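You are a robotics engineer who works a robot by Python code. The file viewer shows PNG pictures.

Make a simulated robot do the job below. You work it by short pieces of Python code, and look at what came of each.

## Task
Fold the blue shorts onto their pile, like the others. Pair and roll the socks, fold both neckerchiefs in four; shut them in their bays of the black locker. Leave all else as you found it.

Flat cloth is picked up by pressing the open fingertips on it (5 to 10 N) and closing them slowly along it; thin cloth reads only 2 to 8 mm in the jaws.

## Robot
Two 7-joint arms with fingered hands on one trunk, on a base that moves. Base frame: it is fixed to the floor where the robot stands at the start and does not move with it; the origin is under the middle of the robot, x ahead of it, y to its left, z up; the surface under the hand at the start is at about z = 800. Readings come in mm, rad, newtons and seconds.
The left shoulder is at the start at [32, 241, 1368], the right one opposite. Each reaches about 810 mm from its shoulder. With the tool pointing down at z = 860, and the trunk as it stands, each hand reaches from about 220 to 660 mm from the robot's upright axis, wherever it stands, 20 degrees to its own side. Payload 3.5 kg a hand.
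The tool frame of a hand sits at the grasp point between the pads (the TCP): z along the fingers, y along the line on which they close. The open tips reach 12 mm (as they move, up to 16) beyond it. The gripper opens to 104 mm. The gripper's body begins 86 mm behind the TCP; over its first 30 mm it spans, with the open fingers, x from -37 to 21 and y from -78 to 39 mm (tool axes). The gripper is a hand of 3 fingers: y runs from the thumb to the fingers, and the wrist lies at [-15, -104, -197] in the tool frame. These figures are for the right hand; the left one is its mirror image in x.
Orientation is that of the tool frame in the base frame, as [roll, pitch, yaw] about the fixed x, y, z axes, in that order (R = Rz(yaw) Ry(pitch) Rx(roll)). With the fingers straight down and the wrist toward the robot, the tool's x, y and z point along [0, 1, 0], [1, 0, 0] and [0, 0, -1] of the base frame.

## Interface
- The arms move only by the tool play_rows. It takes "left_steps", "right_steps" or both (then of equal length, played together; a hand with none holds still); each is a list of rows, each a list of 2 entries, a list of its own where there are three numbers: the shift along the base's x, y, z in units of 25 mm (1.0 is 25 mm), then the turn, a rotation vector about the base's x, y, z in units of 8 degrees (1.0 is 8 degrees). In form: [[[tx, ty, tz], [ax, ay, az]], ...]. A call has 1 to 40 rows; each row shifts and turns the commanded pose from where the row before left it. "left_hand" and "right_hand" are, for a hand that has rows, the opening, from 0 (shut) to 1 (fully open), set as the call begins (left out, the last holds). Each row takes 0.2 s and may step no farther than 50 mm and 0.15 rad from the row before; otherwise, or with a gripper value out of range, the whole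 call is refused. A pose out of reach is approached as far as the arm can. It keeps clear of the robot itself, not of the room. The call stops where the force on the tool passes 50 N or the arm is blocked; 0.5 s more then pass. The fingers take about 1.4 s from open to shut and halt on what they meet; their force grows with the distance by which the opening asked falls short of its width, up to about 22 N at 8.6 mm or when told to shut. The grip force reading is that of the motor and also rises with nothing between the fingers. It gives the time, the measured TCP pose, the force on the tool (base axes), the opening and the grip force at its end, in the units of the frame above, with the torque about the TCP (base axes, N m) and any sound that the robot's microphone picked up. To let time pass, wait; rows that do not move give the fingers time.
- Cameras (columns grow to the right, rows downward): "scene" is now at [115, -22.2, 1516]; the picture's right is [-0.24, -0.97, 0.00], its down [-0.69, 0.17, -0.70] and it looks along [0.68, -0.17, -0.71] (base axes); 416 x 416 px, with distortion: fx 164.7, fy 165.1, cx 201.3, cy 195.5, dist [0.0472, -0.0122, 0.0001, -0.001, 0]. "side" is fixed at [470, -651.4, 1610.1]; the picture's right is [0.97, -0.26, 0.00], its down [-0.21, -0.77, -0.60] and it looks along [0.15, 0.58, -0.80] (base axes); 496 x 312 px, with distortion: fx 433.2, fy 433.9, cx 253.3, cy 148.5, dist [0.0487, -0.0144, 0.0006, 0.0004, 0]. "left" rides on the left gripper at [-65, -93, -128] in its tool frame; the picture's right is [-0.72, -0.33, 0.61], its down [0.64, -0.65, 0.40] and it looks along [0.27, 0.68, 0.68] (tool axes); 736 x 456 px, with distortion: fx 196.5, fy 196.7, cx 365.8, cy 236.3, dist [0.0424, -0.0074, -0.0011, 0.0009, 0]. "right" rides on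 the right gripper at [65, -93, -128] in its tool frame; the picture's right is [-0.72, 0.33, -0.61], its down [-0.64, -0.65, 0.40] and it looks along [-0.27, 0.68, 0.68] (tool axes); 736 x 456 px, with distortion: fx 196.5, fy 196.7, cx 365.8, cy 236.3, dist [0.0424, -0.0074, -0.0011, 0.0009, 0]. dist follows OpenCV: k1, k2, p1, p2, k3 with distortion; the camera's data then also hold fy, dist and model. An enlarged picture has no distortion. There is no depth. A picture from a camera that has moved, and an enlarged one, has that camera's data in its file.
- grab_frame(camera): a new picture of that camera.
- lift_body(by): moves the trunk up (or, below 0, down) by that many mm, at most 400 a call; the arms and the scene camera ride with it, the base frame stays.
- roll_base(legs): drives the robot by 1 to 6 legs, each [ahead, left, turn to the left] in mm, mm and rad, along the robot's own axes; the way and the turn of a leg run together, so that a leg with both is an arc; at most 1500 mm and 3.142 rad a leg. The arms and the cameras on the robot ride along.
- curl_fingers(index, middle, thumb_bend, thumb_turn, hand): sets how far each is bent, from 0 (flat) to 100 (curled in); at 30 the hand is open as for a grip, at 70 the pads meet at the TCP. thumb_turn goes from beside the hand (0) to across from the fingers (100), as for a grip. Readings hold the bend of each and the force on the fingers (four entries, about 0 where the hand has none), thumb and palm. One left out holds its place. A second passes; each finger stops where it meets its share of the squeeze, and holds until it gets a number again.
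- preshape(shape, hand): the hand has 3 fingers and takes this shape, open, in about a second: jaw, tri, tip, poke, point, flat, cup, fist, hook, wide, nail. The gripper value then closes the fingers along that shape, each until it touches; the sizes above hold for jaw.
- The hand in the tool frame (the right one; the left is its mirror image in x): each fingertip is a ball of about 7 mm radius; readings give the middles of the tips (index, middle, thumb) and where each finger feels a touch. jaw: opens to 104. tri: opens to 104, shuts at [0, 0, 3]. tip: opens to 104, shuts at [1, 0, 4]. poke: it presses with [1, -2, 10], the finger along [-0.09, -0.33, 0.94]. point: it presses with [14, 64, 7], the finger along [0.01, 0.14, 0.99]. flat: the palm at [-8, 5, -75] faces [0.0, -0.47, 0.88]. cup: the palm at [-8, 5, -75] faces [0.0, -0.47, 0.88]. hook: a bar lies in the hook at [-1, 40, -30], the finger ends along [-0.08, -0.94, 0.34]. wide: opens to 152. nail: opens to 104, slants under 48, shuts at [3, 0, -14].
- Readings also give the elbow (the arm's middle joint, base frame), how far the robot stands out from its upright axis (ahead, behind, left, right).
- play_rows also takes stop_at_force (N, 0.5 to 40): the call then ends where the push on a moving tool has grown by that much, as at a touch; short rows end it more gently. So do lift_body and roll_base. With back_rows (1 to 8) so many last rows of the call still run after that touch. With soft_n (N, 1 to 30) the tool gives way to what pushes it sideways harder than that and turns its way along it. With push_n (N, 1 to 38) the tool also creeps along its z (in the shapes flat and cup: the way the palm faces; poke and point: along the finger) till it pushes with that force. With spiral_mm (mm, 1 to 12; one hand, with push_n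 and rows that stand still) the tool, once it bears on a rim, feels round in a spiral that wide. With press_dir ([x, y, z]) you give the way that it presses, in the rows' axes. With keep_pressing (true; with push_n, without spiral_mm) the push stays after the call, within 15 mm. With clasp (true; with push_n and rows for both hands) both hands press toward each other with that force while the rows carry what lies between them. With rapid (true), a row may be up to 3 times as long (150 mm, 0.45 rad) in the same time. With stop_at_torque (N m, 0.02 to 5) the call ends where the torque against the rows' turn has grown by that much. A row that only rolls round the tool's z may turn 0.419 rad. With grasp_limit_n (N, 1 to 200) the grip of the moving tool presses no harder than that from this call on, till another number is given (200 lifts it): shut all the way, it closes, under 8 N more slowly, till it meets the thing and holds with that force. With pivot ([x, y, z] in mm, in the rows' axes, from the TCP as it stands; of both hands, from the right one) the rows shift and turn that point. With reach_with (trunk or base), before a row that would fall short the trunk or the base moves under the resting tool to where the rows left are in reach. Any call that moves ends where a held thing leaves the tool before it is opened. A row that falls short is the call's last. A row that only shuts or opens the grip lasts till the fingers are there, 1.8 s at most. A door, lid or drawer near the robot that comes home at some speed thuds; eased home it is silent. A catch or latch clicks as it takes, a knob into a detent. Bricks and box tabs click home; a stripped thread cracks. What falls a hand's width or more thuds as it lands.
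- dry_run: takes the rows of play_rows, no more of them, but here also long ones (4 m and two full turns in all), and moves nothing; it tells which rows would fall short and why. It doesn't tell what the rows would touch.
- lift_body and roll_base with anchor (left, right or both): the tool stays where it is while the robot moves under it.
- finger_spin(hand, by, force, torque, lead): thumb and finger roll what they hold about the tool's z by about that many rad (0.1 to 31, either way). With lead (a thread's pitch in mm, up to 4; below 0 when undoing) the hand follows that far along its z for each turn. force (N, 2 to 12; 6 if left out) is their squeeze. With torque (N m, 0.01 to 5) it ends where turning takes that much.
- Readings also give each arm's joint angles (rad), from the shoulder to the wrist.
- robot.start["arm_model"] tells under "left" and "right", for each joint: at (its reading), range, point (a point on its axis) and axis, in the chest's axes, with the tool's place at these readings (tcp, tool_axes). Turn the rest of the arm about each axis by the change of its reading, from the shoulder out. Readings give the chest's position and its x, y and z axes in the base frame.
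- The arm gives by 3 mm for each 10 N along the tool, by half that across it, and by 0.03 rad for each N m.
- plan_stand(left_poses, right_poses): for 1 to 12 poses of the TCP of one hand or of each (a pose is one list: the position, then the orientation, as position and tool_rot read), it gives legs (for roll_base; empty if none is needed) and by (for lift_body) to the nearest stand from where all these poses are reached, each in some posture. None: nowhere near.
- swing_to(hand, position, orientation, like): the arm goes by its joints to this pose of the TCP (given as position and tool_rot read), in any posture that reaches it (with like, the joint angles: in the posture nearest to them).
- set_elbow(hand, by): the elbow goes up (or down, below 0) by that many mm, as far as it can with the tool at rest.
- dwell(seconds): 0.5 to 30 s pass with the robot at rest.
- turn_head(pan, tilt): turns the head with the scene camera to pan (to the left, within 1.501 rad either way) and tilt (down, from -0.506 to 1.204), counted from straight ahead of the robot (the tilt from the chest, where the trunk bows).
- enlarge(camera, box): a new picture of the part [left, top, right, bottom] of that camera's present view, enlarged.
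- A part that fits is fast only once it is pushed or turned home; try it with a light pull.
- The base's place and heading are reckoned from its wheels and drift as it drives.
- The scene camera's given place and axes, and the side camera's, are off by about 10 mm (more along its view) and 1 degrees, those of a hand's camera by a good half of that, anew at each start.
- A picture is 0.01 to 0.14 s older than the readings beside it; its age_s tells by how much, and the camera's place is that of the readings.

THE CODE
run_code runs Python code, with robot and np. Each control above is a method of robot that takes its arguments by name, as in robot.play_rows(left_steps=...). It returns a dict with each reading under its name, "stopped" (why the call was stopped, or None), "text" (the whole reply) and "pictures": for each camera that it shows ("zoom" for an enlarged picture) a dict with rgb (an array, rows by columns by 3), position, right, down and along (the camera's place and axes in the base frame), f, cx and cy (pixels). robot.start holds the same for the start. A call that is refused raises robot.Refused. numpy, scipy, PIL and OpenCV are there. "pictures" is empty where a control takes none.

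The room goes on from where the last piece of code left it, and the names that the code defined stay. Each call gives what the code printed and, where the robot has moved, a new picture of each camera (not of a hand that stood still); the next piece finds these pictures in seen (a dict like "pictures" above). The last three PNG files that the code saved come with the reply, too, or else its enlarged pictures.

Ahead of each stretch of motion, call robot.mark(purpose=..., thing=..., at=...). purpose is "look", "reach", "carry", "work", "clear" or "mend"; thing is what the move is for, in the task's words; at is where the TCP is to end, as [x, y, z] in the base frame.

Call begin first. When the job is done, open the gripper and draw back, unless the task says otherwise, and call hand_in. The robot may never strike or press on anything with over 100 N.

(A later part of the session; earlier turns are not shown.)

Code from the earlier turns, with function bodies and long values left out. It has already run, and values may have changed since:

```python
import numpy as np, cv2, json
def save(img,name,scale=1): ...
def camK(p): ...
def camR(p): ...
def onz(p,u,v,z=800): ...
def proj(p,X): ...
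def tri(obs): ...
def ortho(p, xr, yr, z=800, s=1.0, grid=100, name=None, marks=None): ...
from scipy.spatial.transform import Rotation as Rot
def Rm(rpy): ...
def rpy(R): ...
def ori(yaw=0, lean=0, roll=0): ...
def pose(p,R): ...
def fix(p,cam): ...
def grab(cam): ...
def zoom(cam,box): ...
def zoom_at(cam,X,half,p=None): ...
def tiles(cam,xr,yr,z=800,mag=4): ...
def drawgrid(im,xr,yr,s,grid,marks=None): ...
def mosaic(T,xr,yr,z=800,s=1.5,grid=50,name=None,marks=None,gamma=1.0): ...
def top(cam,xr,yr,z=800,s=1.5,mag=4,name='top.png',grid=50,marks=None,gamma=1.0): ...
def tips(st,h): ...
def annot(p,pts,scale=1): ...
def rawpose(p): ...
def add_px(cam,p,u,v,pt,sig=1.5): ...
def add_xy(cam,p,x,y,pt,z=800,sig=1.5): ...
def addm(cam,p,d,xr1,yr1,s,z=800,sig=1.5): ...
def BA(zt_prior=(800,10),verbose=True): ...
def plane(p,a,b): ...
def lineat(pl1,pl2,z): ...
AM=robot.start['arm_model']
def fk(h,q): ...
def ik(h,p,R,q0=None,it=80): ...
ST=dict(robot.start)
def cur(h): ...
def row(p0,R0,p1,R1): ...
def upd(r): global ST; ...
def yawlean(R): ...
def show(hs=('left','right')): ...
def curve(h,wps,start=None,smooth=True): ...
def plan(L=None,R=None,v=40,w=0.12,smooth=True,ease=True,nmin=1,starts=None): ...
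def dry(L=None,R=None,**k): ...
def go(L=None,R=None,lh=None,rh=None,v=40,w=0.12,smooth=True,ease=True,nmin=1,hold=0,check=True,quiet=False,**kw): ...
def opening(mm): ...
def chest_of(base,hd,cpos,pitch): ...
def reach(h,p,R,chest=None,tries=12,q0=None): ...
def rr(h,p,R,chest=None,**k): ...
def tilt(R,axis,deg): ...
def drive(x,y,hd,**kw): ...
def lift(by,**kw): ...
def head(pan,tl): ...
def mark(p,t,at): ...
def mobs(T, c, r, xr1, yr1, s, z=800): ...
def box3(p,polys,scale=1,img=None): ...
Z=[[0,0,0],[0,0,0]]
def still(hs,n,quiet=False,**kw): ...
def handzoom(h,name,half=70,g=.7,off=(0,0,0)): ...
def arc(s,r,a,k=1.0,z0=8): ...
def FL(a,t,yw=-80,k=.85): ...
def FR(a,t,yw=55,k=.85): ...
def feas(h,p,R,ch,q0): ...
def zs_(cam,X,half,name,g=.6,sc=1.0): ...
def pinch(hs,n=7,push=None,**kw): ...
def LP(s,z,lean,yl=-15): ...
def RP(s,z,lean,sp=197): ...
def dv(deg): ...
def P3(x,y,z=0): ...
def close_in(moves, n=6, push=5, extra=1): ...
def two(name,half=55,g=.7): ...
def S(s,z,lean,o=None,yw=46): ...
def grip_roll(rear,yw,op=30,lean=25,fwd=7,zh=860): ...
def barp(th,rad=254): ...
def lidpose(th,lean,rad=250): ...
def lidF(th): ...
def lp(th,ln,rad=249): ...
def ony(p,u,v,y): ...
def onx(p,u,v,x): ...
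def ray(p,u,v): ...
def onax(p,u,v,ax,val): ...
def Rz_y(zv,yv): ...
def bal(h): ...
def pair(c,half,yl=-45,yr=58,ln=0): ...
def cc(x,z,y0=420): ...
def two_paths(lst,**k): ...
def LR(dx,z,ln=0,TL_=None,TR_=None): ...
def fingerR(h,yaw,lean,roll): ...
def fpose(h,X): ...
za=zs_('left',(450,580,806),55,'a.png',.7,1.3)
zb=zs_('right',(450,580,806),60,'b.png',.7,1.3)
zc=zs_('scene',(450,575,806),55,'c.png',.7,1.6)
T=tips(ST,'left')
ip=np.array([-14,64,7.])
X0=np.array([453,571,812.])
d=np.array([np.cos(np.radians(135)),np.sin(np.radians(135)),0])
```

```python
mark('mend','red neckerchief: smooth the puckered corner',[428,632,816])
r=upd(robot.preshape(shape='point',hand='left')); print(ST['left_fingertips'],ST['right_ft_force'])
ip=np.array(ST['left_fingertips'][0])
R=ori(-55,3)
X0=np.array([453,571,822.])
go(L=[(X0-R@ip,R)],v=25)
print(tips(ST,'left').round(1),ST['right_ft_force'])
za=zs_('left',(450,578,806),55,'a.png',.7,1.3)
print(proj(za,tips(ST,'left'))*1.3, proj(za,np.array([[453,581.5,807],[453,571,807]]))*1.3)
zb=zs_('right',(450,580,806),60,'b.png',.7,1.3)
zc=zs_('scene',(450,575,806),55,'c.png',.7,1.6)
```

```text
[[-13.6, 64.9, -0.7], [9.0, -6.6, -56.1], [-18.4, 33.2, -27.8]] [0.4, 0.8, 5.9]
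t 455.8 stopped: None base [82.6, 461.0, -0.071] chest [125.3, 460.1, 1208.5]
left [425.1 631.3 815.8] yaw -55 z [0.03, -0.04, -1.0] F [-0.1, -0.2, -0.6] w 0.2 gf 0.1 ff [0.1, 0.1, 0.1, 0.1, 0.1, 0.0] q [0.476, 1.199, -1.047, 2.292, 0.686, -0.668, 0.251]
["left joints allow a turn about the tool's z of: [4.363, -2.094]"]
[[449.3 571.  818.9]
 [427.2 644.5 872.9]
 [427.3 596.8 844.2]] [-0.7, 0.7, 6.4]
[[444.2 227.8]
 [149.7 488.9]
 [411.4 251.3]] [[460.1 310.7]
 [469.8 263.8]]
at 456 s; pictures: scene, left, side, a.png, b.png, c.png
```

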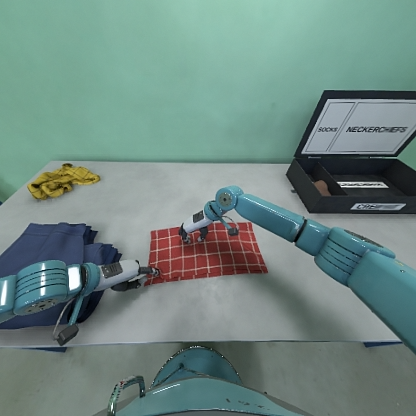

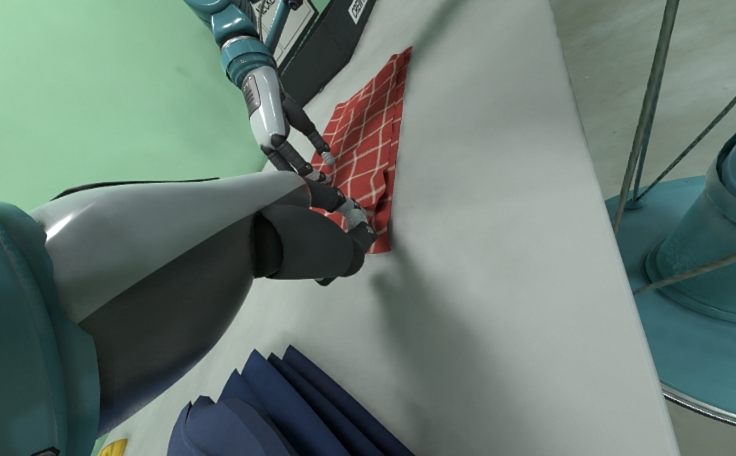

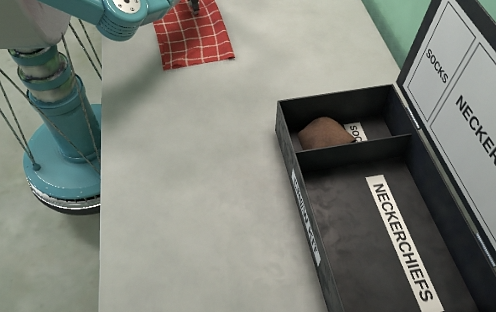

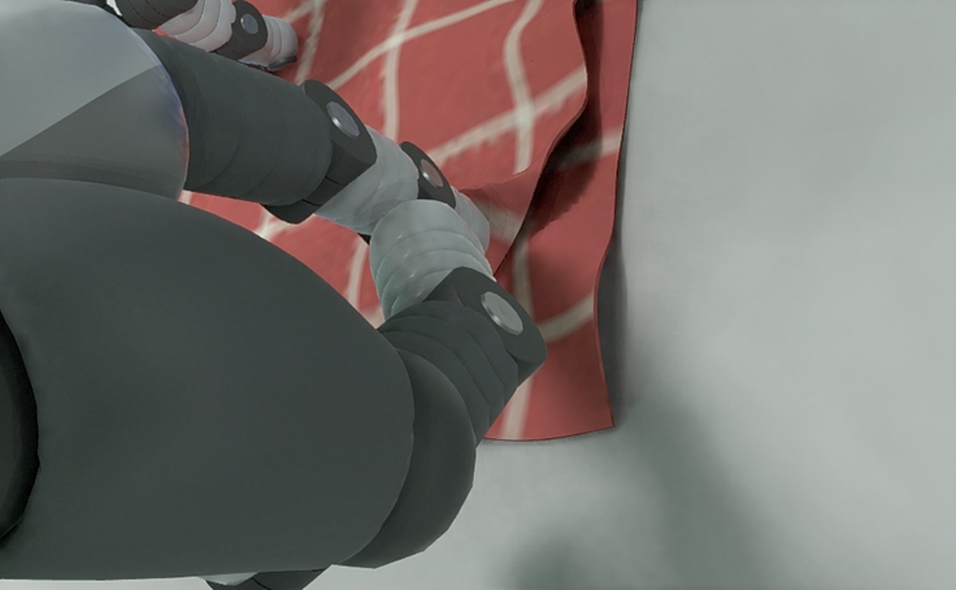

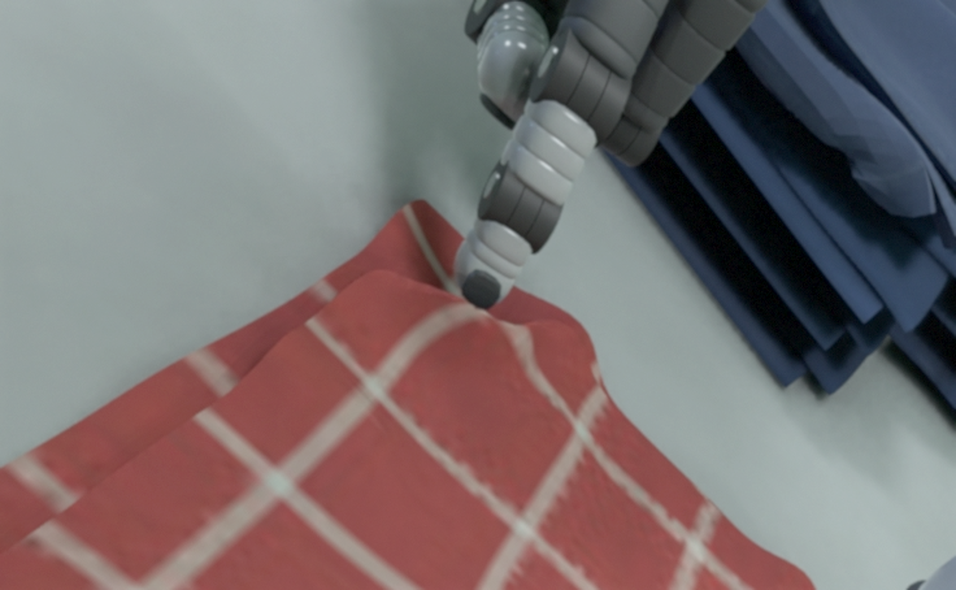

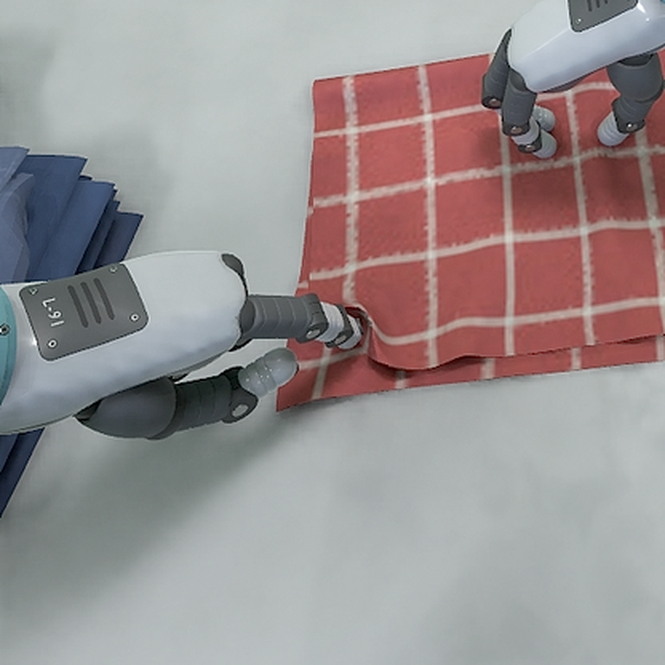

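```python
ip=np.array(ST['left_fingertips'][0]); print(ip)
R=ori(-55,8)
p_=np.array([453,571.5,807.])-R@ip
mark('mend','red neckerchief: smooth the puckered corner',p_+d*34)
r=go(L=[(np.array([453,571.5,816.])-R@ip,R),(p_,R)],v=5,w=.05,ease=False,stop_at_force=3)
print(tips(ST,'left').round(1))
zb=zs_('right',(450,580,806),60,'b.png',.7,1.3)
zc=zs_('scene',(450,575,806),55,'c.png',.7,1.6)
```

```text
[-14.3  63.5   0.1]
t 457.0 stopped: None base [82.6, 461.0, -0.071] chest [125.3, 460.2, 1208.5]
left [429.8 630.3 799.1] yaw -55 z [0.08, -0.12, -0.99] F [0.4, 0.7, 0.6] w 0.2 gf 0.0 ff [0.1, 0.0, 0.0, 0.0, 0.0, 0.0] q [0.393, 1.203, -1.042, 2.222, 0.606, -0.487, 0.264]
["left joints allow a turn about the tool's z of: [0.175, -2.269]"]
[[454.4 570.7 808.1]
 [429.1 647.9 855. ]
 [431.  598.2 830.2]]
at 457 s; pictures: scene, left, side, b.png, c.png
```

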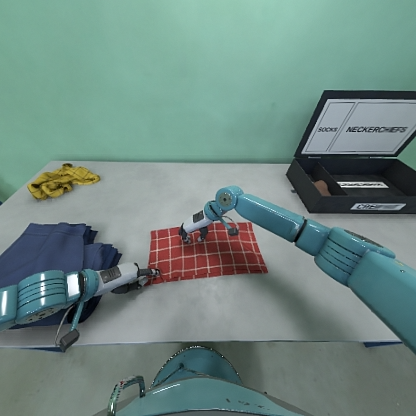

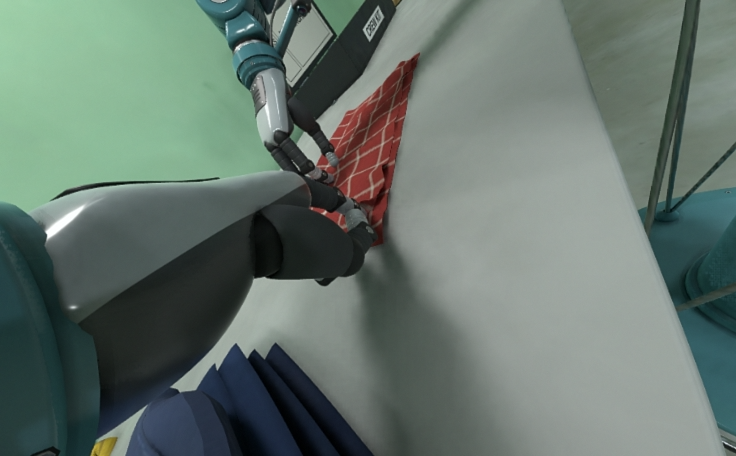

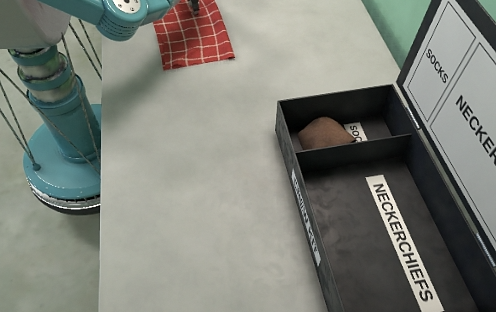

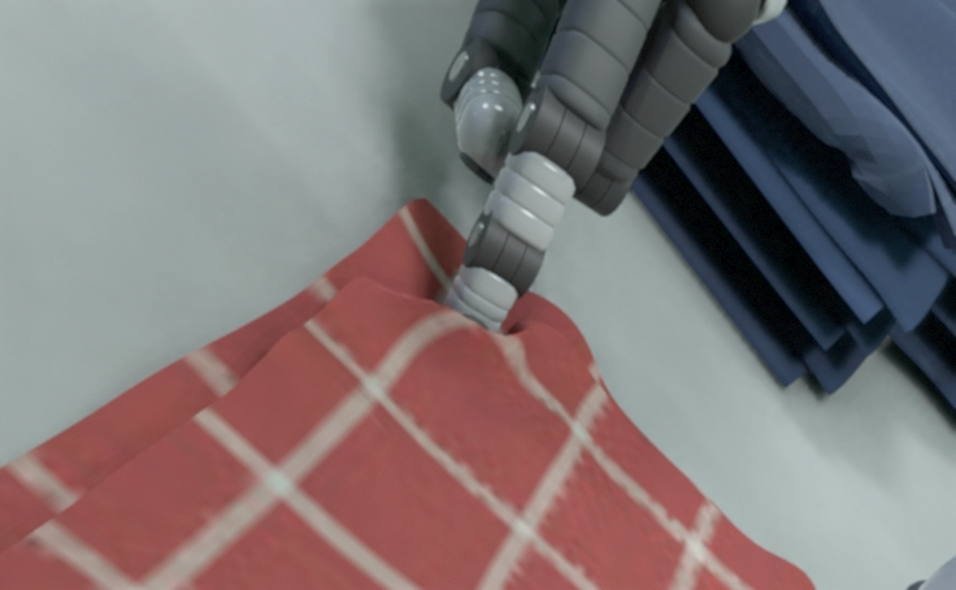

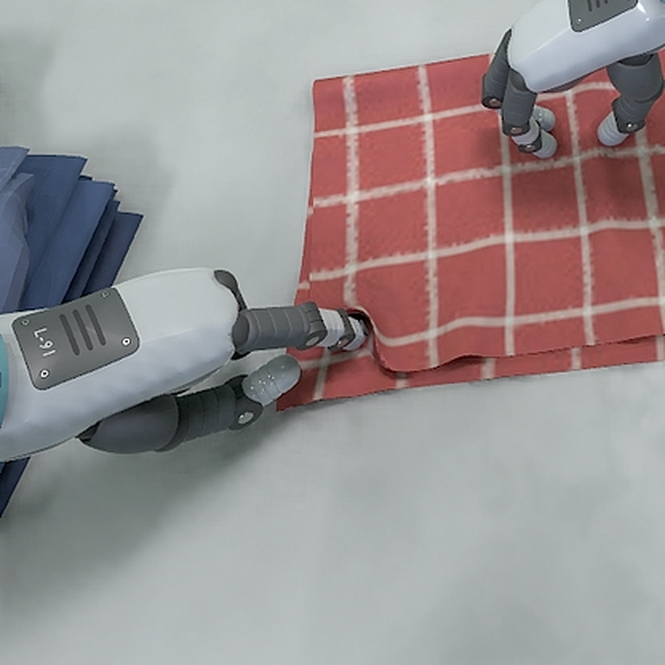

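```python
rows=[Z]*5+[[list(d*4/25),[0,0,0]]]*8+[Z]
r=upd(robot.play_rows(left_steps=rows,push_n=4.5,press_dir=[0,0,-1])); show(); print(tips(ST,'left').round(1))
zb=zs_('right',(445,585,806),60,'b.png',.7,1.3)
zc=zs_('scene',(450,575,806),55,'c.png',.7,1.6)
```

```text
t 460.1 stopped: None base [82.6, 461.0, -0.071] chest [125.2, 459.9, 1208.5]
left [407.1 650.4 796.6] yaw -55 z [0.08, -0.13, -0.99] F [1.7, -2.1, 5.1] w 96.1 gf 0.0 ff [0.0, 0.0, 0.0, 0.0, 0.1, 0.0] q [0.286, 1.3, -1.014, 2.253, 0.525, -0.379, 0.323]
right [559.8 449.6 811.1] yaw 90 z [0.0, 0.01, -1.0] F [-0.8, 1.9, 6.1] w 27.5 gf 0.4 ff [0.1, 0.0, 0.0, 0.0, 0.0, 0.0] q [1.075, 0.255, -1.232, 1.251, 1.443, -1.054, -0.874]
["left joints allow a turn about the tool's z of: [0.0, -2.269]"]
[[432.7 592.8 805.5]
 [406.1 668.5 852.4]
 [408.1 618.5 828. ]]
at 460 s; pictures: scene, left, side, b.png, c.png
```

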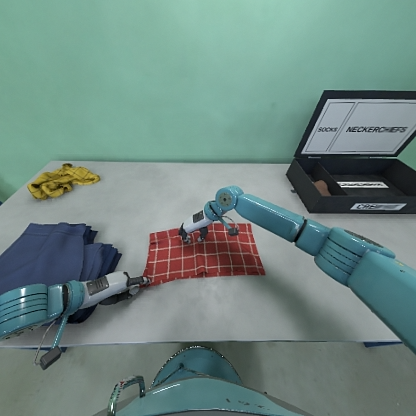

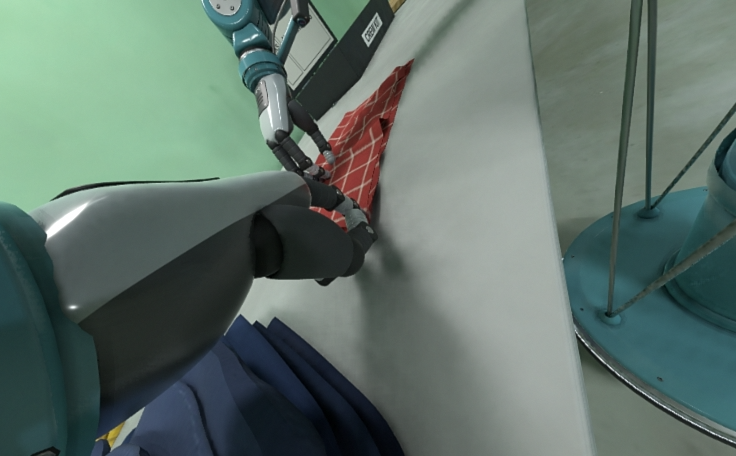

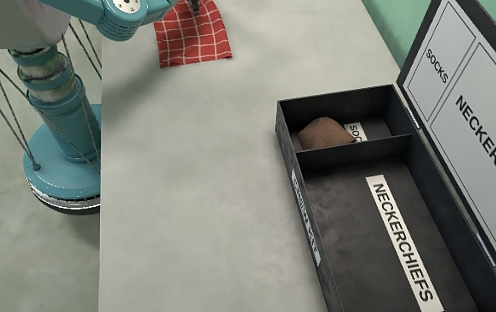

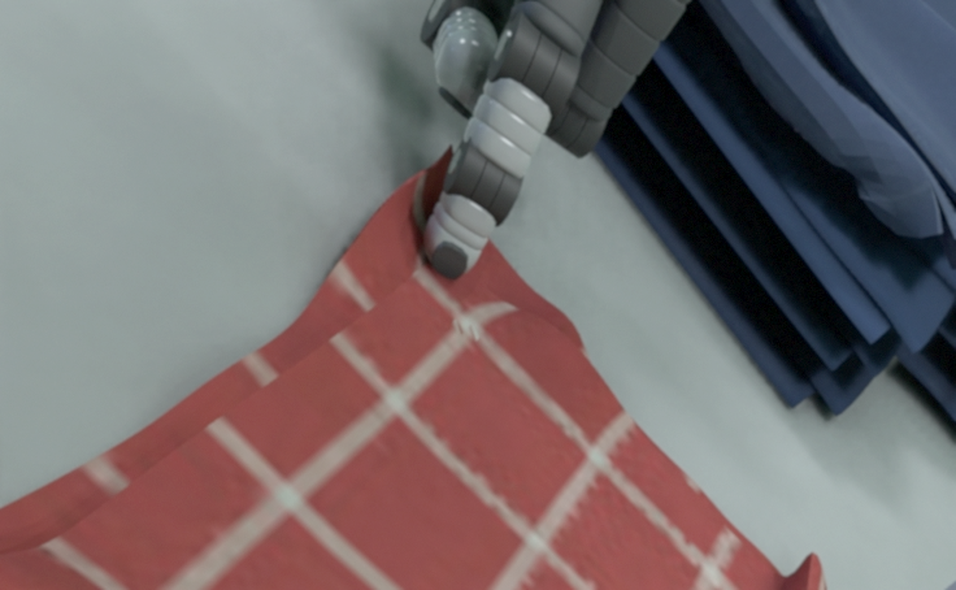

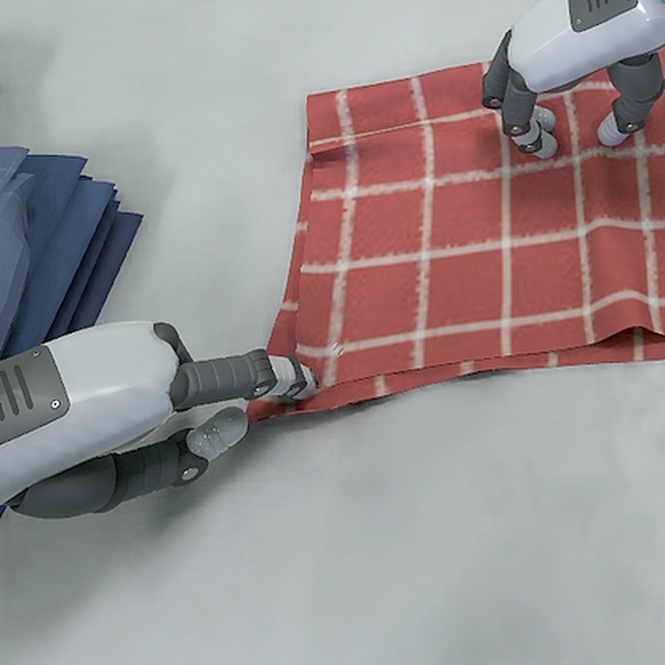

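```python
print(ST['chest axes'],ST['stands out'],ST['trunk travel left (down, up)'])
print(AM['left']['point'] if 'point' in AM['left'] else AM['left'].keys())
print('--- option 1: left far, right near, yaw -90')
for yl,yr in ((-105,-75),(-110,-70)):
    rr('left',(600,405,812),ori(yl-4,1)); rr('right',(450,415,812),ori(yr-4,1))
print('--- option 2: right far, left near, yaw +90')
for yl,yr in ((75,105),(70,110)):
    rr('left',(450,415,812),ori(yl-4,1)); rr('right',(600,405,812),ori(yr-4,1))
```

```text
[[0.9899, -0.066, -0.1252], [0.0665, 0.9978, 0.0002], [0.1249, -0.0085, 0.9921]] [554.0, 240.0, 594.0, 365.0] [-302.0, 452.0]
[[20.0, 173.5, 0.0], [20.0, 240.5, 0.0], [43.8, 233.1, -87.0], [117.1, 194.1, -283.2], [165.4, 129.2, -236.2], [233.3, 21.4, -96.2], [267.9, 21.4, -139.0]]
--- option 1: left far, right near, yaw -90
left [600 405 812] err 0 mm 0 deg q [1.24, 0.05, -1.35, 0.73, 1.79, -1.15, -1.37] elbow [ 434.  666. 1078.]
right [450 415 812] err 0 mm 0 deg q [1.8, -0.37, -2.39, 1.53, -1.41, 1.38, -0.04] elbow [ 412.  328. 1213.]
left [600 405 812] err 0 mm 0 deg q [1.26, -0.02, -1.36, 0.59, 1.84, -1.22, -1.51] elbow [ 434.  647. 1085.]
right [450 415 812] err 0 mm 0 deg q [1.32, -0.06, -1.87, 1.57, 1.06, -1.97, 2.96] elbow [ 406.  246. 1088.]
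--- option 2: right far, left near, yaw +90
left [450 415 812] err 0 mm 0 deg q [1.3, -0.23, -1.86, 1.33, 1.12, -1.96, 2.96] elbow [ 416.  585. 1088.]
right [600 405 812] err 0 mm 0 deg q [1.16, 0.17, -1.18, 0.87, 1.65, -1.23, -1.36] elbow [ 392.  175. 1061.]
left [450 415 812] err 0 mm 0 deg q [1.31, -0.22, -1.87, 1.38, 1.09, -1.95, 2.91] elbow [ 418.  589. 1090.]
right [600 405 812] err 0 mm 0 deg q [1.18, 0.13, -1.19, 0.77, 1.67, -1.29, -1.47] elbow [ 397.  189. 1067.]
at 460 s; pictures: none, as the robot has not moved
```

```python
bx,by,bh=ST['robot x, y, heading']; hd=np.degrees(bh)
def rel(a,l,z): return np.array([bx+a*np.cos(bh)-l*np.sin(bh),by+a*np.sin(bh)+l*np.cos(bh),z])
for a,z,ln in ((850,1010,50),(880,1010,50),(880,1010,65),(910,1010,65),(690,835,5),(720,835,5)):
    print('=====',a,z,ln)
    RR=tilt(ori(hd+15,0),np.array([-np.sin(bh),np.cos(bh),0]),-ln)
    dry(R=[(rel(a,-78,z),RR)],v=150,w=.45)
```

```text
===== 850 1010 50
13 rows: right hand would fall short: row 12, 13 (row 12: the arm is stretched; short by 14.0 mm and 0.052 rad; the last pose is in reach with the trunk moved by -150.0 mm; with reach_with the robot looks for a place from which the rows are in reach)
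===== 880 1010 50
13 rows: right hand would fall short: row 11, 12, 13 (row 11: the arm is stretched; short by 35.0 mm and 0.122 rad; the last pose is in reach with the trunk moved by -100.0 mm; with reach_with the robot looks for a place from which the rows are in reach)
===== 880 1010 65
14 rows: right hand would fall short: row 12, 13, 14 (row 12: the arm is stretched; short by 37.0 mm and 0.14 rad; the last pose is in reach with the trunk moved by -200.0 mm; with reach_with the robot looks for a place from which the rows are in reach)
===== 910 1010 65
14 rows: right hand would fall short: row 11, 12, 13, 14 (row 11: the arm is stretched; short by 38.0 mm and 0.14 rad; the last pose is in reach with the trunk moved by -300.0 mm; with reach_with the robot looks for a place from which the rows are in reach)
===== 690 835 5
11 rows: every row is in reach
===== 720 835 5
11 rows: every row is in reach
at 460 s; pictures: scene, side
```

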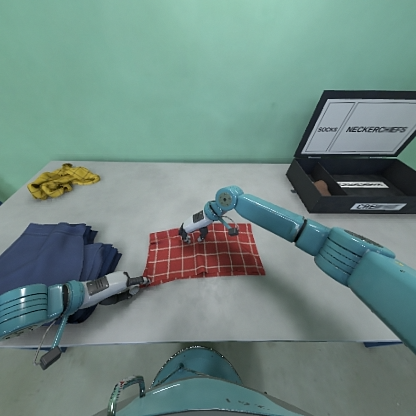

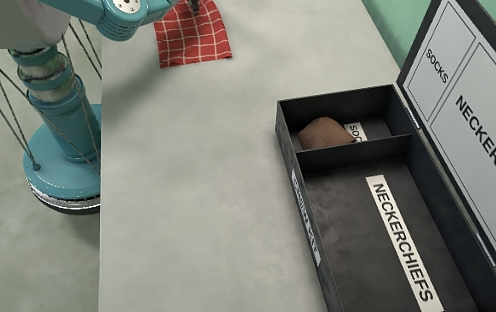

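```python
lo={h:np.array(AM[h]['range'])[:,0] for h in AM}; hi={h:np.array(AM[h]['range'])[:,1] for h in AM}
qL0=[0.6,0.5,-0.9,1.7,0.3,-1.0,0.8]; qR0=[0.6,0.5,-0.9,1.7,0.8,-1.0,0.0]
def test(h,p,R,ch,q0):
    q,ep,er,el=reach(h,p,R,ch,tries=1,q0=q0)
    m=np.minimum(q-lo[h],hi[h]-q)
    return '%s e%.0f/%.0f q%s marg %.2f(j%d) el%s'%(h[0],ep,er,np.round(q,2).tolist(),m.min(),m.argmin()+1,el.round().astype(int).tolist())
for cz,fw,pt in ((1208,43,7.2),(1149,63,11)):
  for (x,y,hd_) in ((100,200,25),(95,150,35),(92,100,35),(90,75,46),(92,130,46),(88,30,46),(90,80,56)):
    ch=chest_of((x,y),hd_,(fw,0,cz),pt)
    print(cz,(x,y,hd_)); print('   ',test('left',(450,415,812),ori(74,1),ch,qL0)); print('   ',test('right',(600,405,812),ori(98,1),ch,qR0))
```

```text
1208 (100, 200, 25)
    l e0/0 q[0.35, -0.15, -0.82, 1.72, -0.65, -1.97, 1.41] marg 0.03(j6) el[161, 421, 923]
    r e0/0 q[0.98, 0.27, -0.99, 1.2, 1.21, -1.04, -0.67] marg 0.67(j2) el[496, 55, 1023]
1208 (95, 150, 35)
    l e0/0 q[0.54, -0.11, -0.94, 1.58, -0.42, -1.91, 1.45] marg 0.10(j6) el[152, 414, 941]
    r e0/0 q[0.95, 0.38, -0.93, 1.24, 1.17, -1.01, -0.57] marg 0.78(j2) el[519, 44, 1022]
1208 (92, 100, 35)
    l e0/0 q[0.58, -0.02, -0.88, 1.59, -0.34, -1.86, 1.41] marg 0.15(j6) el[145, 395, 944]
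    r e0/0 q[1.04, 0.2, -0.94, 0.97, 1.18, -0.98, -0.65] marg 0.60(j2) el[506, 51, 1036]
1208 (90, 75, 46)
    l e0/0 q[0.68, -0.17, -0.93, 1.36, -0.31, -1.71, 1.35] marg 0.23(j2) el[132, 357, 966]
    r e0/0 q[0.95, 0.43, -0.87, 1.18, 1.14, -0.97, -0.5] marg 0.84(j2) el[536, 37, 1027]
1208 (92, 130, 46)
    l e0/0 q[0.62, -0.25, -1.0, 1.37, -0.39, -1.77, 1.4] marg 0.15(j2) el[137, 380, 961]
    r e0/0 q[0.84, 0.61, -0.84, 1.42, 1.15, -0.97, -0.44] marg 1.01(j2) el[547, 33, 1021]
1208 (88, 30, 46)
    l e0/0 q[0.74, -0.12, -0.89, 1.31, -0.25, -1.64, 1.31] marg 0.29(j2) el[129, 336, 973]
    r e0/0 q[1.05, 0.27, -0.87, 0.91, 1.15, -0.94, -0.6] marg 0.67(j2) el[519, 46, 1042]
1208 (90, 80, 56)
    l e0/0 q[0.73, -0.36, -1.01, 1.12, -0.31, -1.59, 1.33] marg 0.04(j2) el[127, 333, 989]
    r e0/0 q[0.77, 0.72, -0.76, 1.44, 1.14, -0.94, -0.36] marg 1.07(j4) el[566, 28, 1026]
1149 (100, 200, 25)
    l e0/0 q[0.28, -0.35, -0.7, 1.9, -0.98, -1.98, 1.09] marg 0.03(j6) el[166, 363, 871]
    r e0/0 q[1.06, 0.34, -0.94, 1.44, 1.16, -1.18, -0.49] marg 0.74(j2) el[522, 45, 970]
1149 (95, 150, 35)
    l e0/0 q[0.42, -0.33, -0.73, 1.77, -0.8, -1.93, 1.08] marg 0.07(j6) el[160, 349, 878]
    r e0/0 q[1.02, 0.45, -0.87, 1.49, 1.12, -1.16, -0.4] marg 0.85(j2) el[545, 36, 969]
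1149 (92, 100, 35)
    l e0/0 q[0.53, -0.19, -0.7, 1.79, -0.63, -1.96, 1.1] marg 0.05(j6) el[161, 351, 876]
    r e0/0 q[1.1, 0.29, -0.89, 1.27, 1.1, -1.14, -0.45] marg 0.69(j2) el[535, 38, 979]
1149 (90, 75, 46)
    l e0/0 q[0.79, -0.17, -0.95, 1.56, -0.29, -1.92, 1.29] marg 0.08(j6) el[151, 379, 911]
    r e0/0 q[1.01, 0.51, -0.8, 1.44, 1.09, -1.13, -0.34] marg 0.88(j6) el[562, 31, 974]
1149 (92, 130, 46)
    l e0/0 q[0.71, -0.27, -1.0, 1.56, -0.4, -1.98, 1.31] marg 0.03(j6) el[158, 395, 905]
    r e0/0 q[0.9, 0.68, -0.76, 1.65, 1.13, -1.12, -0.3] marg 0.87(j4) el[570, 29, 971]
1149 (88, 30, 46)
    l e0/0 q[0.84, -0.1, -0.9, 1.53, -0.22, -1.86, 1.26] marg 0.15(j6) el[144, 360, 918]
    r e0/0 q[1.1, 0.37, -0.82, 1.22, 1.07, -1.11, -0.39] marg 0.77(j2) el[549, 33, 984]
1149 (90, 80, 56)
    l e0/0 q[0.82, -0.35, -1.02, 1.34, -0.29, -1.81, 1.27] marg 0.05(j2) el[139, 355, 932]
    r e0/0 q[0.83, 0.8, -0.68, 1.67, 1.12, -1.08, -0.23] marg 0.85(j4) el[589, 25, 980]
at 460 s; pictures: none, as the robot has not moved
```

```python
mark('clear','red neckerchief',[440,640,880])
p,R=cur('left')
go(L=[(p+[0,0,18],R),(np.array([440,640,880]),ori(-35,2))],v=30)
top('scene',(350,700),(170,670),z=804,s=1.9,name='a.png',gamma=0.7)
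zb=zs_('left',(470,560,806),120,'b.png',.7,1.3)
zc=zs_('side',(520,330,806),150,'c.png',.7,1.8)
```

```text
t 461.8 stopped: None base [82.6, 461.0, -0.071] chest [125.3, 460.1, 1208.5]
left [439.3 641.8 878. ] yaw -35 z [0.02, -0.01, -1.0] F [-0.8, -0.5, -0.5] w 96.1 gf 0.2 ff [0.0, 0.1, 0.0, 0.0, 0.0, 0.1] q [0.428, 1.196, -0.824, 2.499, 0.553, -1.044, 0.698]
["left joints allow a turn about the tool's z of: [4.538, 0.0]"]
at 462 s; pictures: scene, left, side, a.png, b.png, c.png
```

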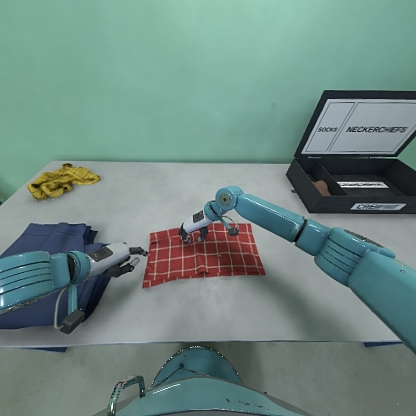

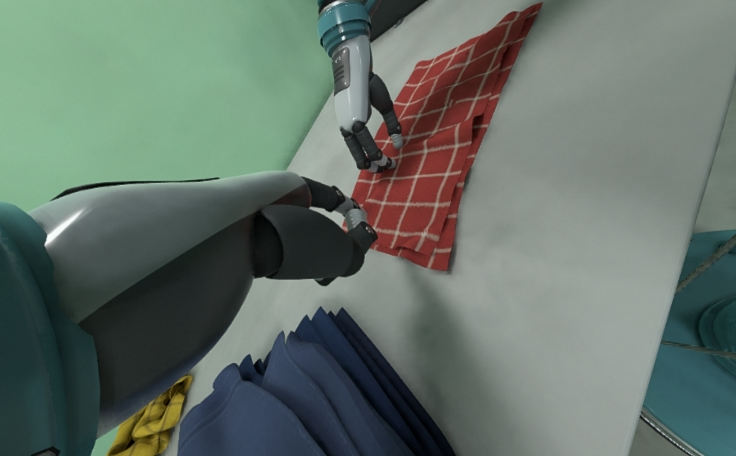

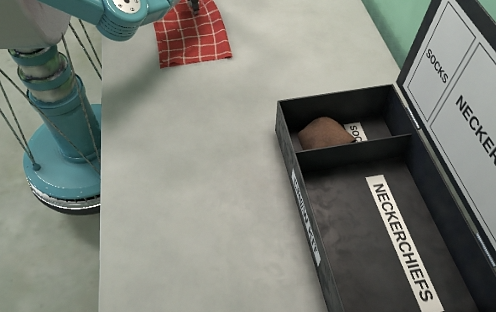

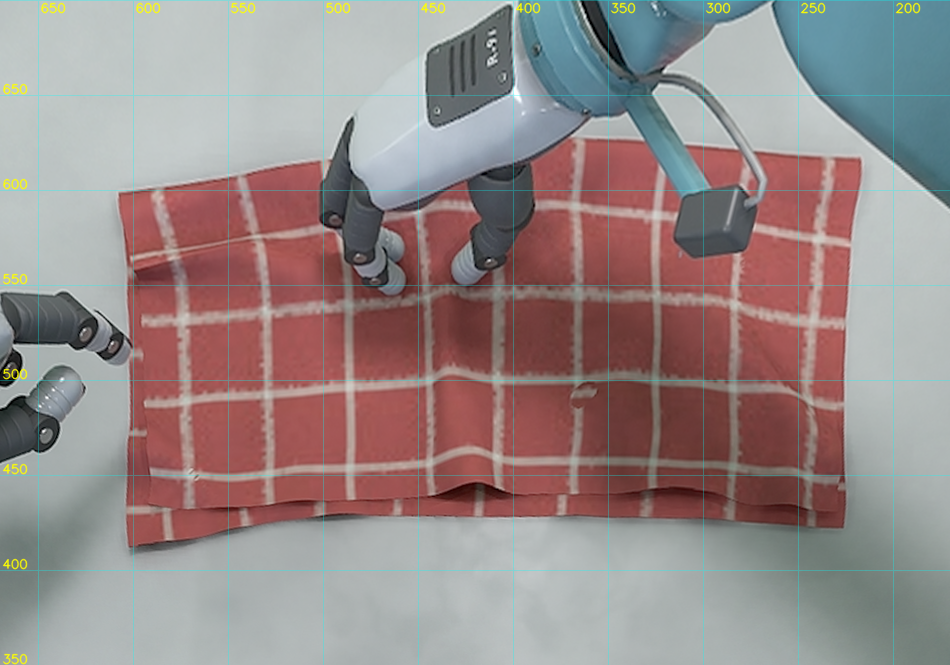

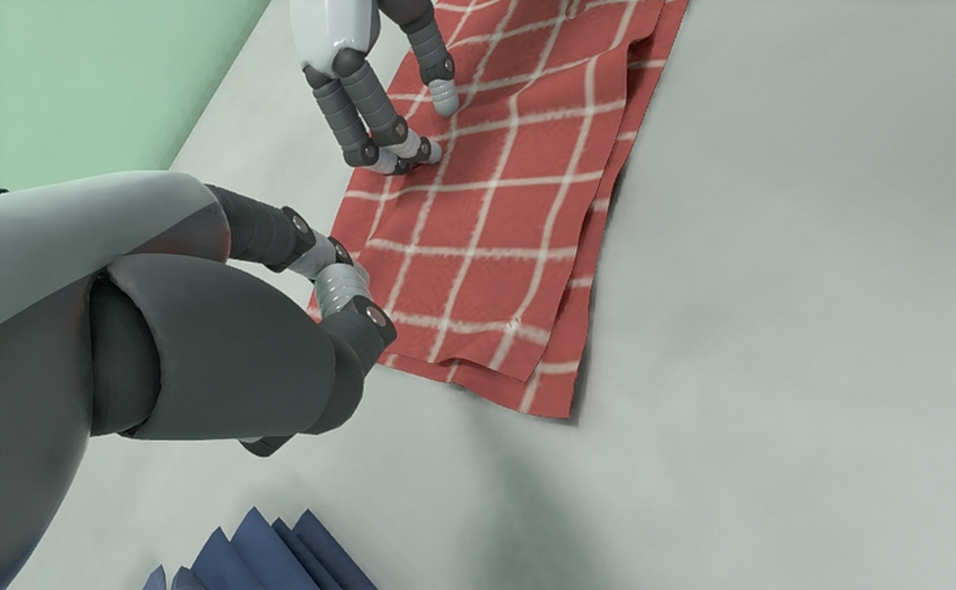

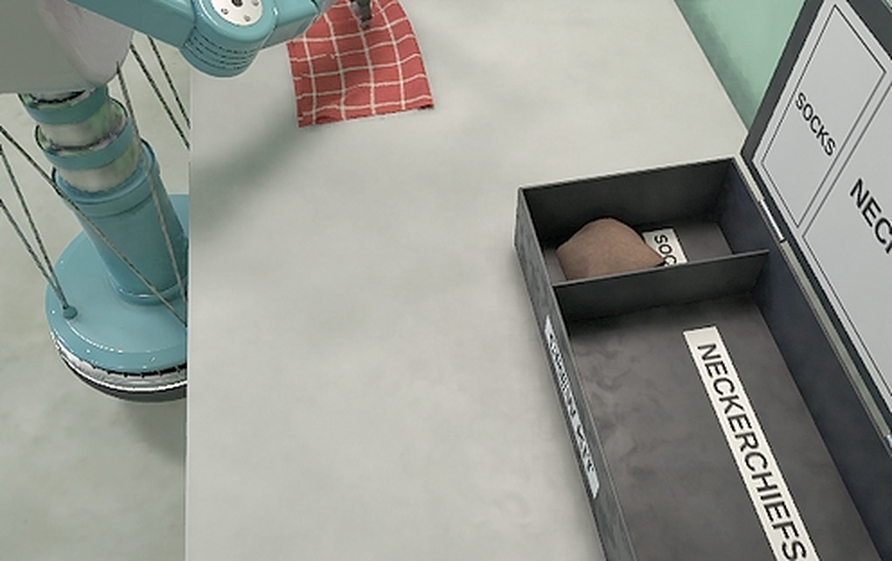

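```python
S=(88,50,46)
def to_now(p,R,S):
    bx,by,bh=ST['robot x, y, heading']; dR=Rot.from_euler('z',bh-np.radians(S[2])).as_matrix()
    return np.array([bx,by,0])+dR@(np.array(p,float)-[S[0],S[1],0]),dR@R
PL=to_now((456,415,870),ori(74,1),S); PR=to_now((606,405,870),ori(98,1),S)
print(PL[0],PR[0])
pr,Rr=cur('right'); pl,Rl=cur('left')
L=[(pl+[10,-15,5],Rl),((pl+PL[0])/2+[-10,10,10],ori(-8,1)),PL]
Rt=[(pr+[0,0,25],Rr),((pr+PR[0])/2+[0,-10,30],ori(70,1)),PR]
dry(L,Rt)
```

```text
[598.7 413.1 870. ] [687.3 291.7 870. ]
11 rows: every row is in reach
at 462 s; pictures: scene, side
```

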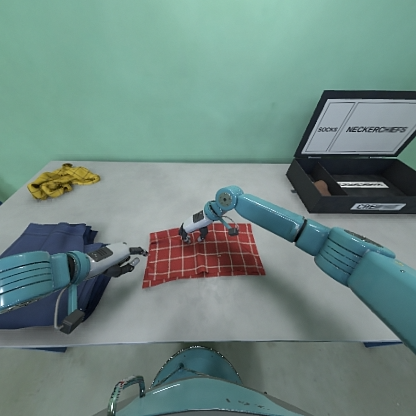

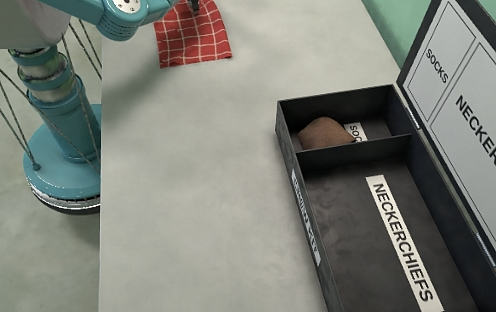

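```python
mark('reach','red neckerchief: middle line of the strip',[456,415,870])
r=upd(robot.preshape(shape='jaw',hand='left'))
go(L,Rt,lh=opening(35),rh=opening(35),v=40)
r=drive(*S); show()
top('scene',(350,700),(170,670),z=804,s=1.9,name='a.png',gamma=0.7)
top('left',(350,700),(170,670),z=804,s=1.9,name='b.png',gamma=0.7)
top('right',(350,700),(170,670),z=804,s=1.9,name='c.png',gamma=0.7)
```

```text
t 465.4 stopped: None base [82.5, 461.0, -0.071] chest [125.8, 459.1, 1207.8]
left [598.3 412.9 870.5] yaw 24 z [0.01, 0.0, -1.0] F [0.8, -0.5, 0.3] w 35.4 gf 0.1 ff [0.0, 0.0, 0.0, 0.0, 0.0, 0.1] q [0.932, -0.082, -1.068, 1.412, -0.003, -1.834, 1.445]
right [688.3 290.7 867.6] yaw 48 z [0.01, 0.02, -1.0] F [0.4, -0.4, -0.7] w 36.1 gf 0.2 ff [0.0, 0.0, 0.0, 0.0, 0.1, 0.1] q [1.18, 0.468, -1.1, 1.136, 1.337, -0.946, -0.433]
["left joints allow a turn about the tool's z of: [2.793, -0.698]", "right joints allow a turn about the tool's z of: [1.396, -0.524]"]
leg [-146.54, -398.31, 0.87] took 2.8
t 468.2 stopped: None base [86.2, 61.3, 0.848] chest [114.1, 95.3, 1208.9]
left [439.7 441.  870.7] yaw 76 z [0.01, 0.01, -1.0] F [0.0, 1.0, -0.2] w 35.4 gf 0.0 ff [0.0, 0.0, 0.1, 0.1, 0.0, 0.0] q [0.93, -0.079, -1.066, 1.417, -0.003, -1.833, 1.443]
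right [592.1 436.6 867. ] yaw 101 z [-0.01, 0.02, -1.0] F [-0.5, 0.1, 0.7] w 36.1 gf 0.0 ff [0.1, 0.0, 0.1, 0.1, 0.1, 0.0] q [1.18, 0.466, -1.1, 1.134, 1.337, -0.946, -0.436]
at 468 s; pictures: scene, right, left, side, a.png, b.png, c.png
```

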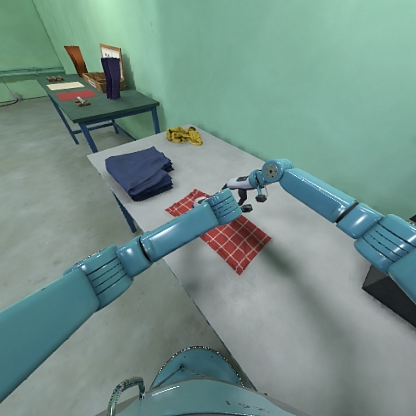

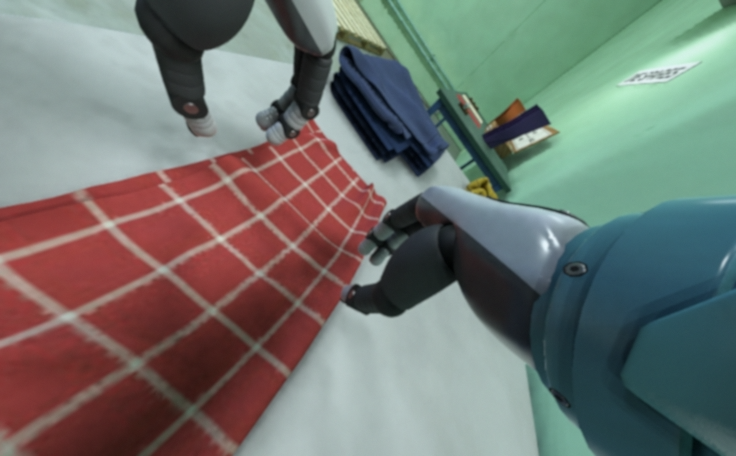

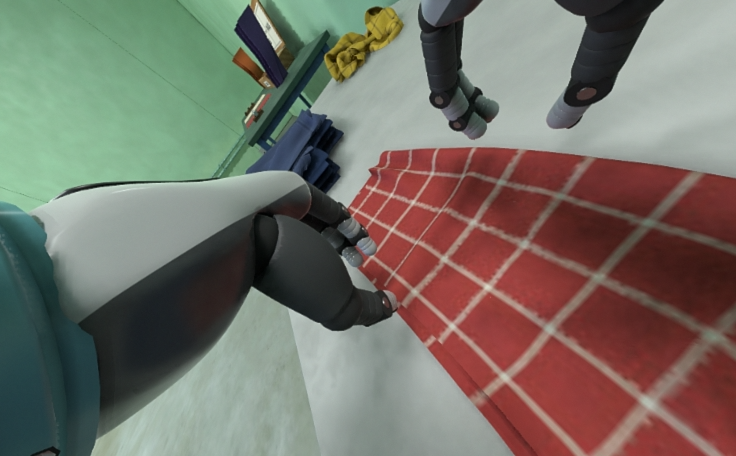

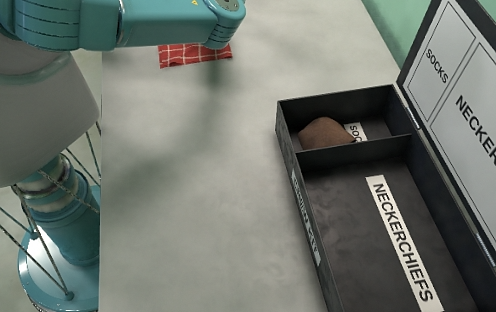

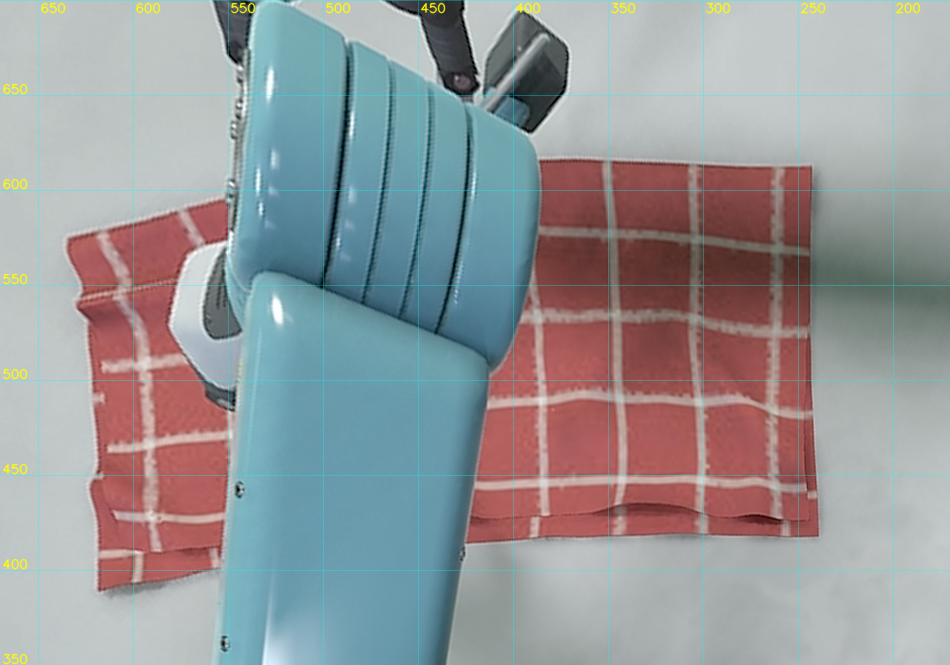

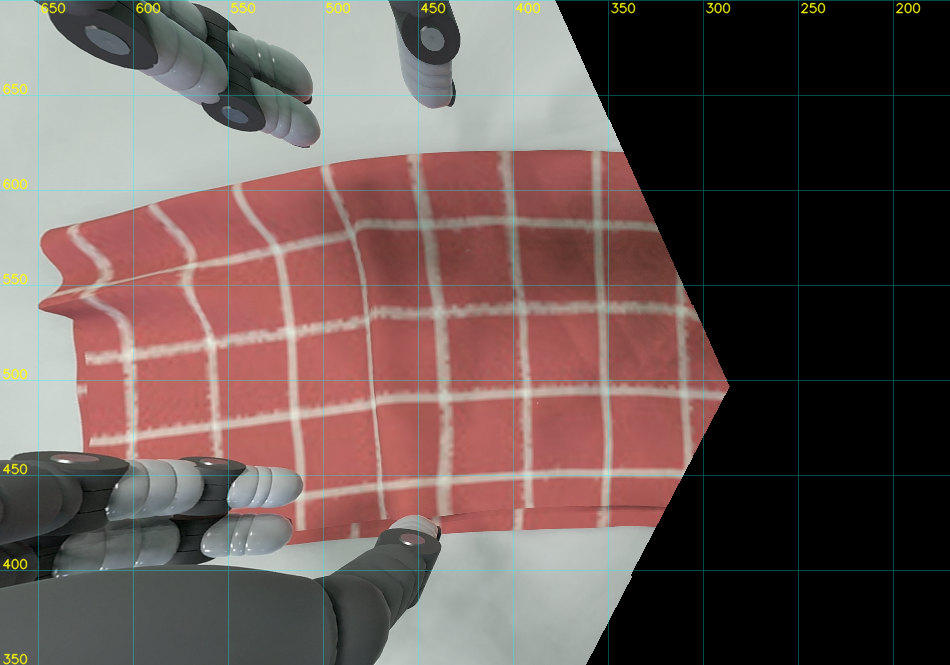

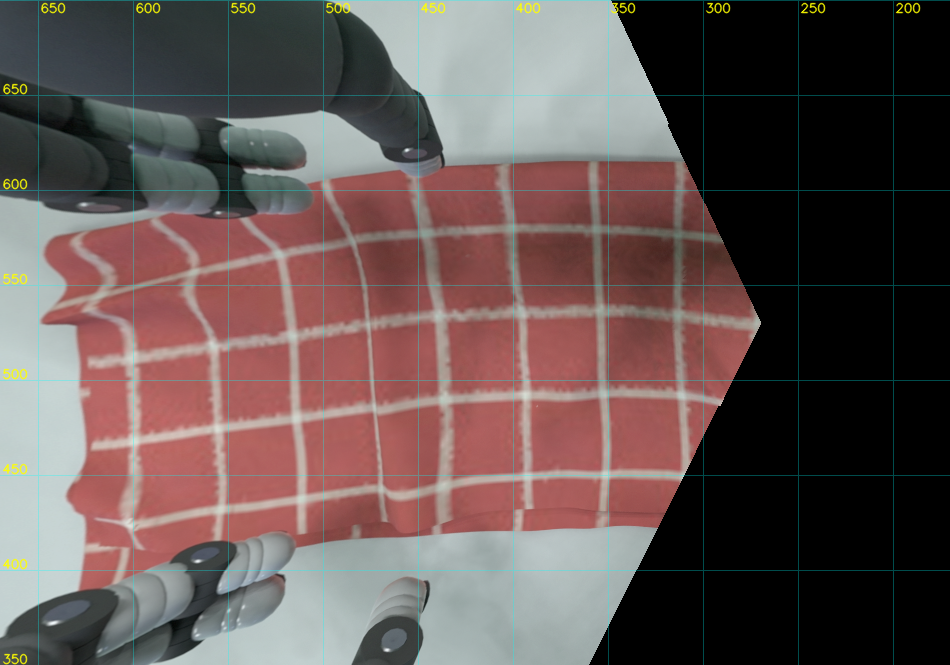

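```python
mark('reach','red neckerchief: middle line of the strip',[446,435,811])
RL_=ori(80,0.8); RR_=ori(106,0.8)
go(L=[((446,435,832),RL_),((446,435,817),RL_)],R=[((597,446,832),RR_),((597,446,817),RR_)],v=22)
print(tips(ST,'left').round(1),tips(ST,'right').round(1),sep='\n')
top('left',(390,660),(340,540),z=806,s=3,name='b.png',gamma=0.7,grid=20)
top('right',(390,660),(340,540),z=806,s=3,name='c.png',gamma=0.7,grid=20)
```

```text
t 469.4 stopped: None base [85.0, 58.4, 0.851] chest [115.3, 93.7, 1207.7]
left [447.4 433.6 817.6] yaw 80 z [0.01, 0.02, -1.0] F [-0.8, 0.6, -0.1] w 35.4 gf 0.0 ff [0.0, 0.0, 0.0, 0.1, 0.0, 0.0] q [0.986, -0.096, -1.26, 1.225, 0.122, -1.712, 1.667]
right [596.7 444.3 814.6] yaw 106 z [-0.01, 0.01, -1.0] F [0.6, -0.1, 0.0] w 35.2 gf 0.2 ff [0.1, 0.0, 0.0, 0.0, 0.1, 0.0] q [1.155, 0.33, -1.075, 0.831, 1.447, -0.915, -0.771]
["left joints allow a turn about the tool's z of: [2.618, -0.524]", "right joints allow a turn about the tool's z of: [1.92, -0.175]"]
[[458.  457.7 814.1]
 [440.8 459.8 814.2]
 [443.1 408.8 814.2]]
[[584.  466.3 811. ]
 [601.  470.6 811.3]
 [603.1 420.7 811.6]]
at 469 s; pictures: scene, right, left, side, b.png, c.png
```

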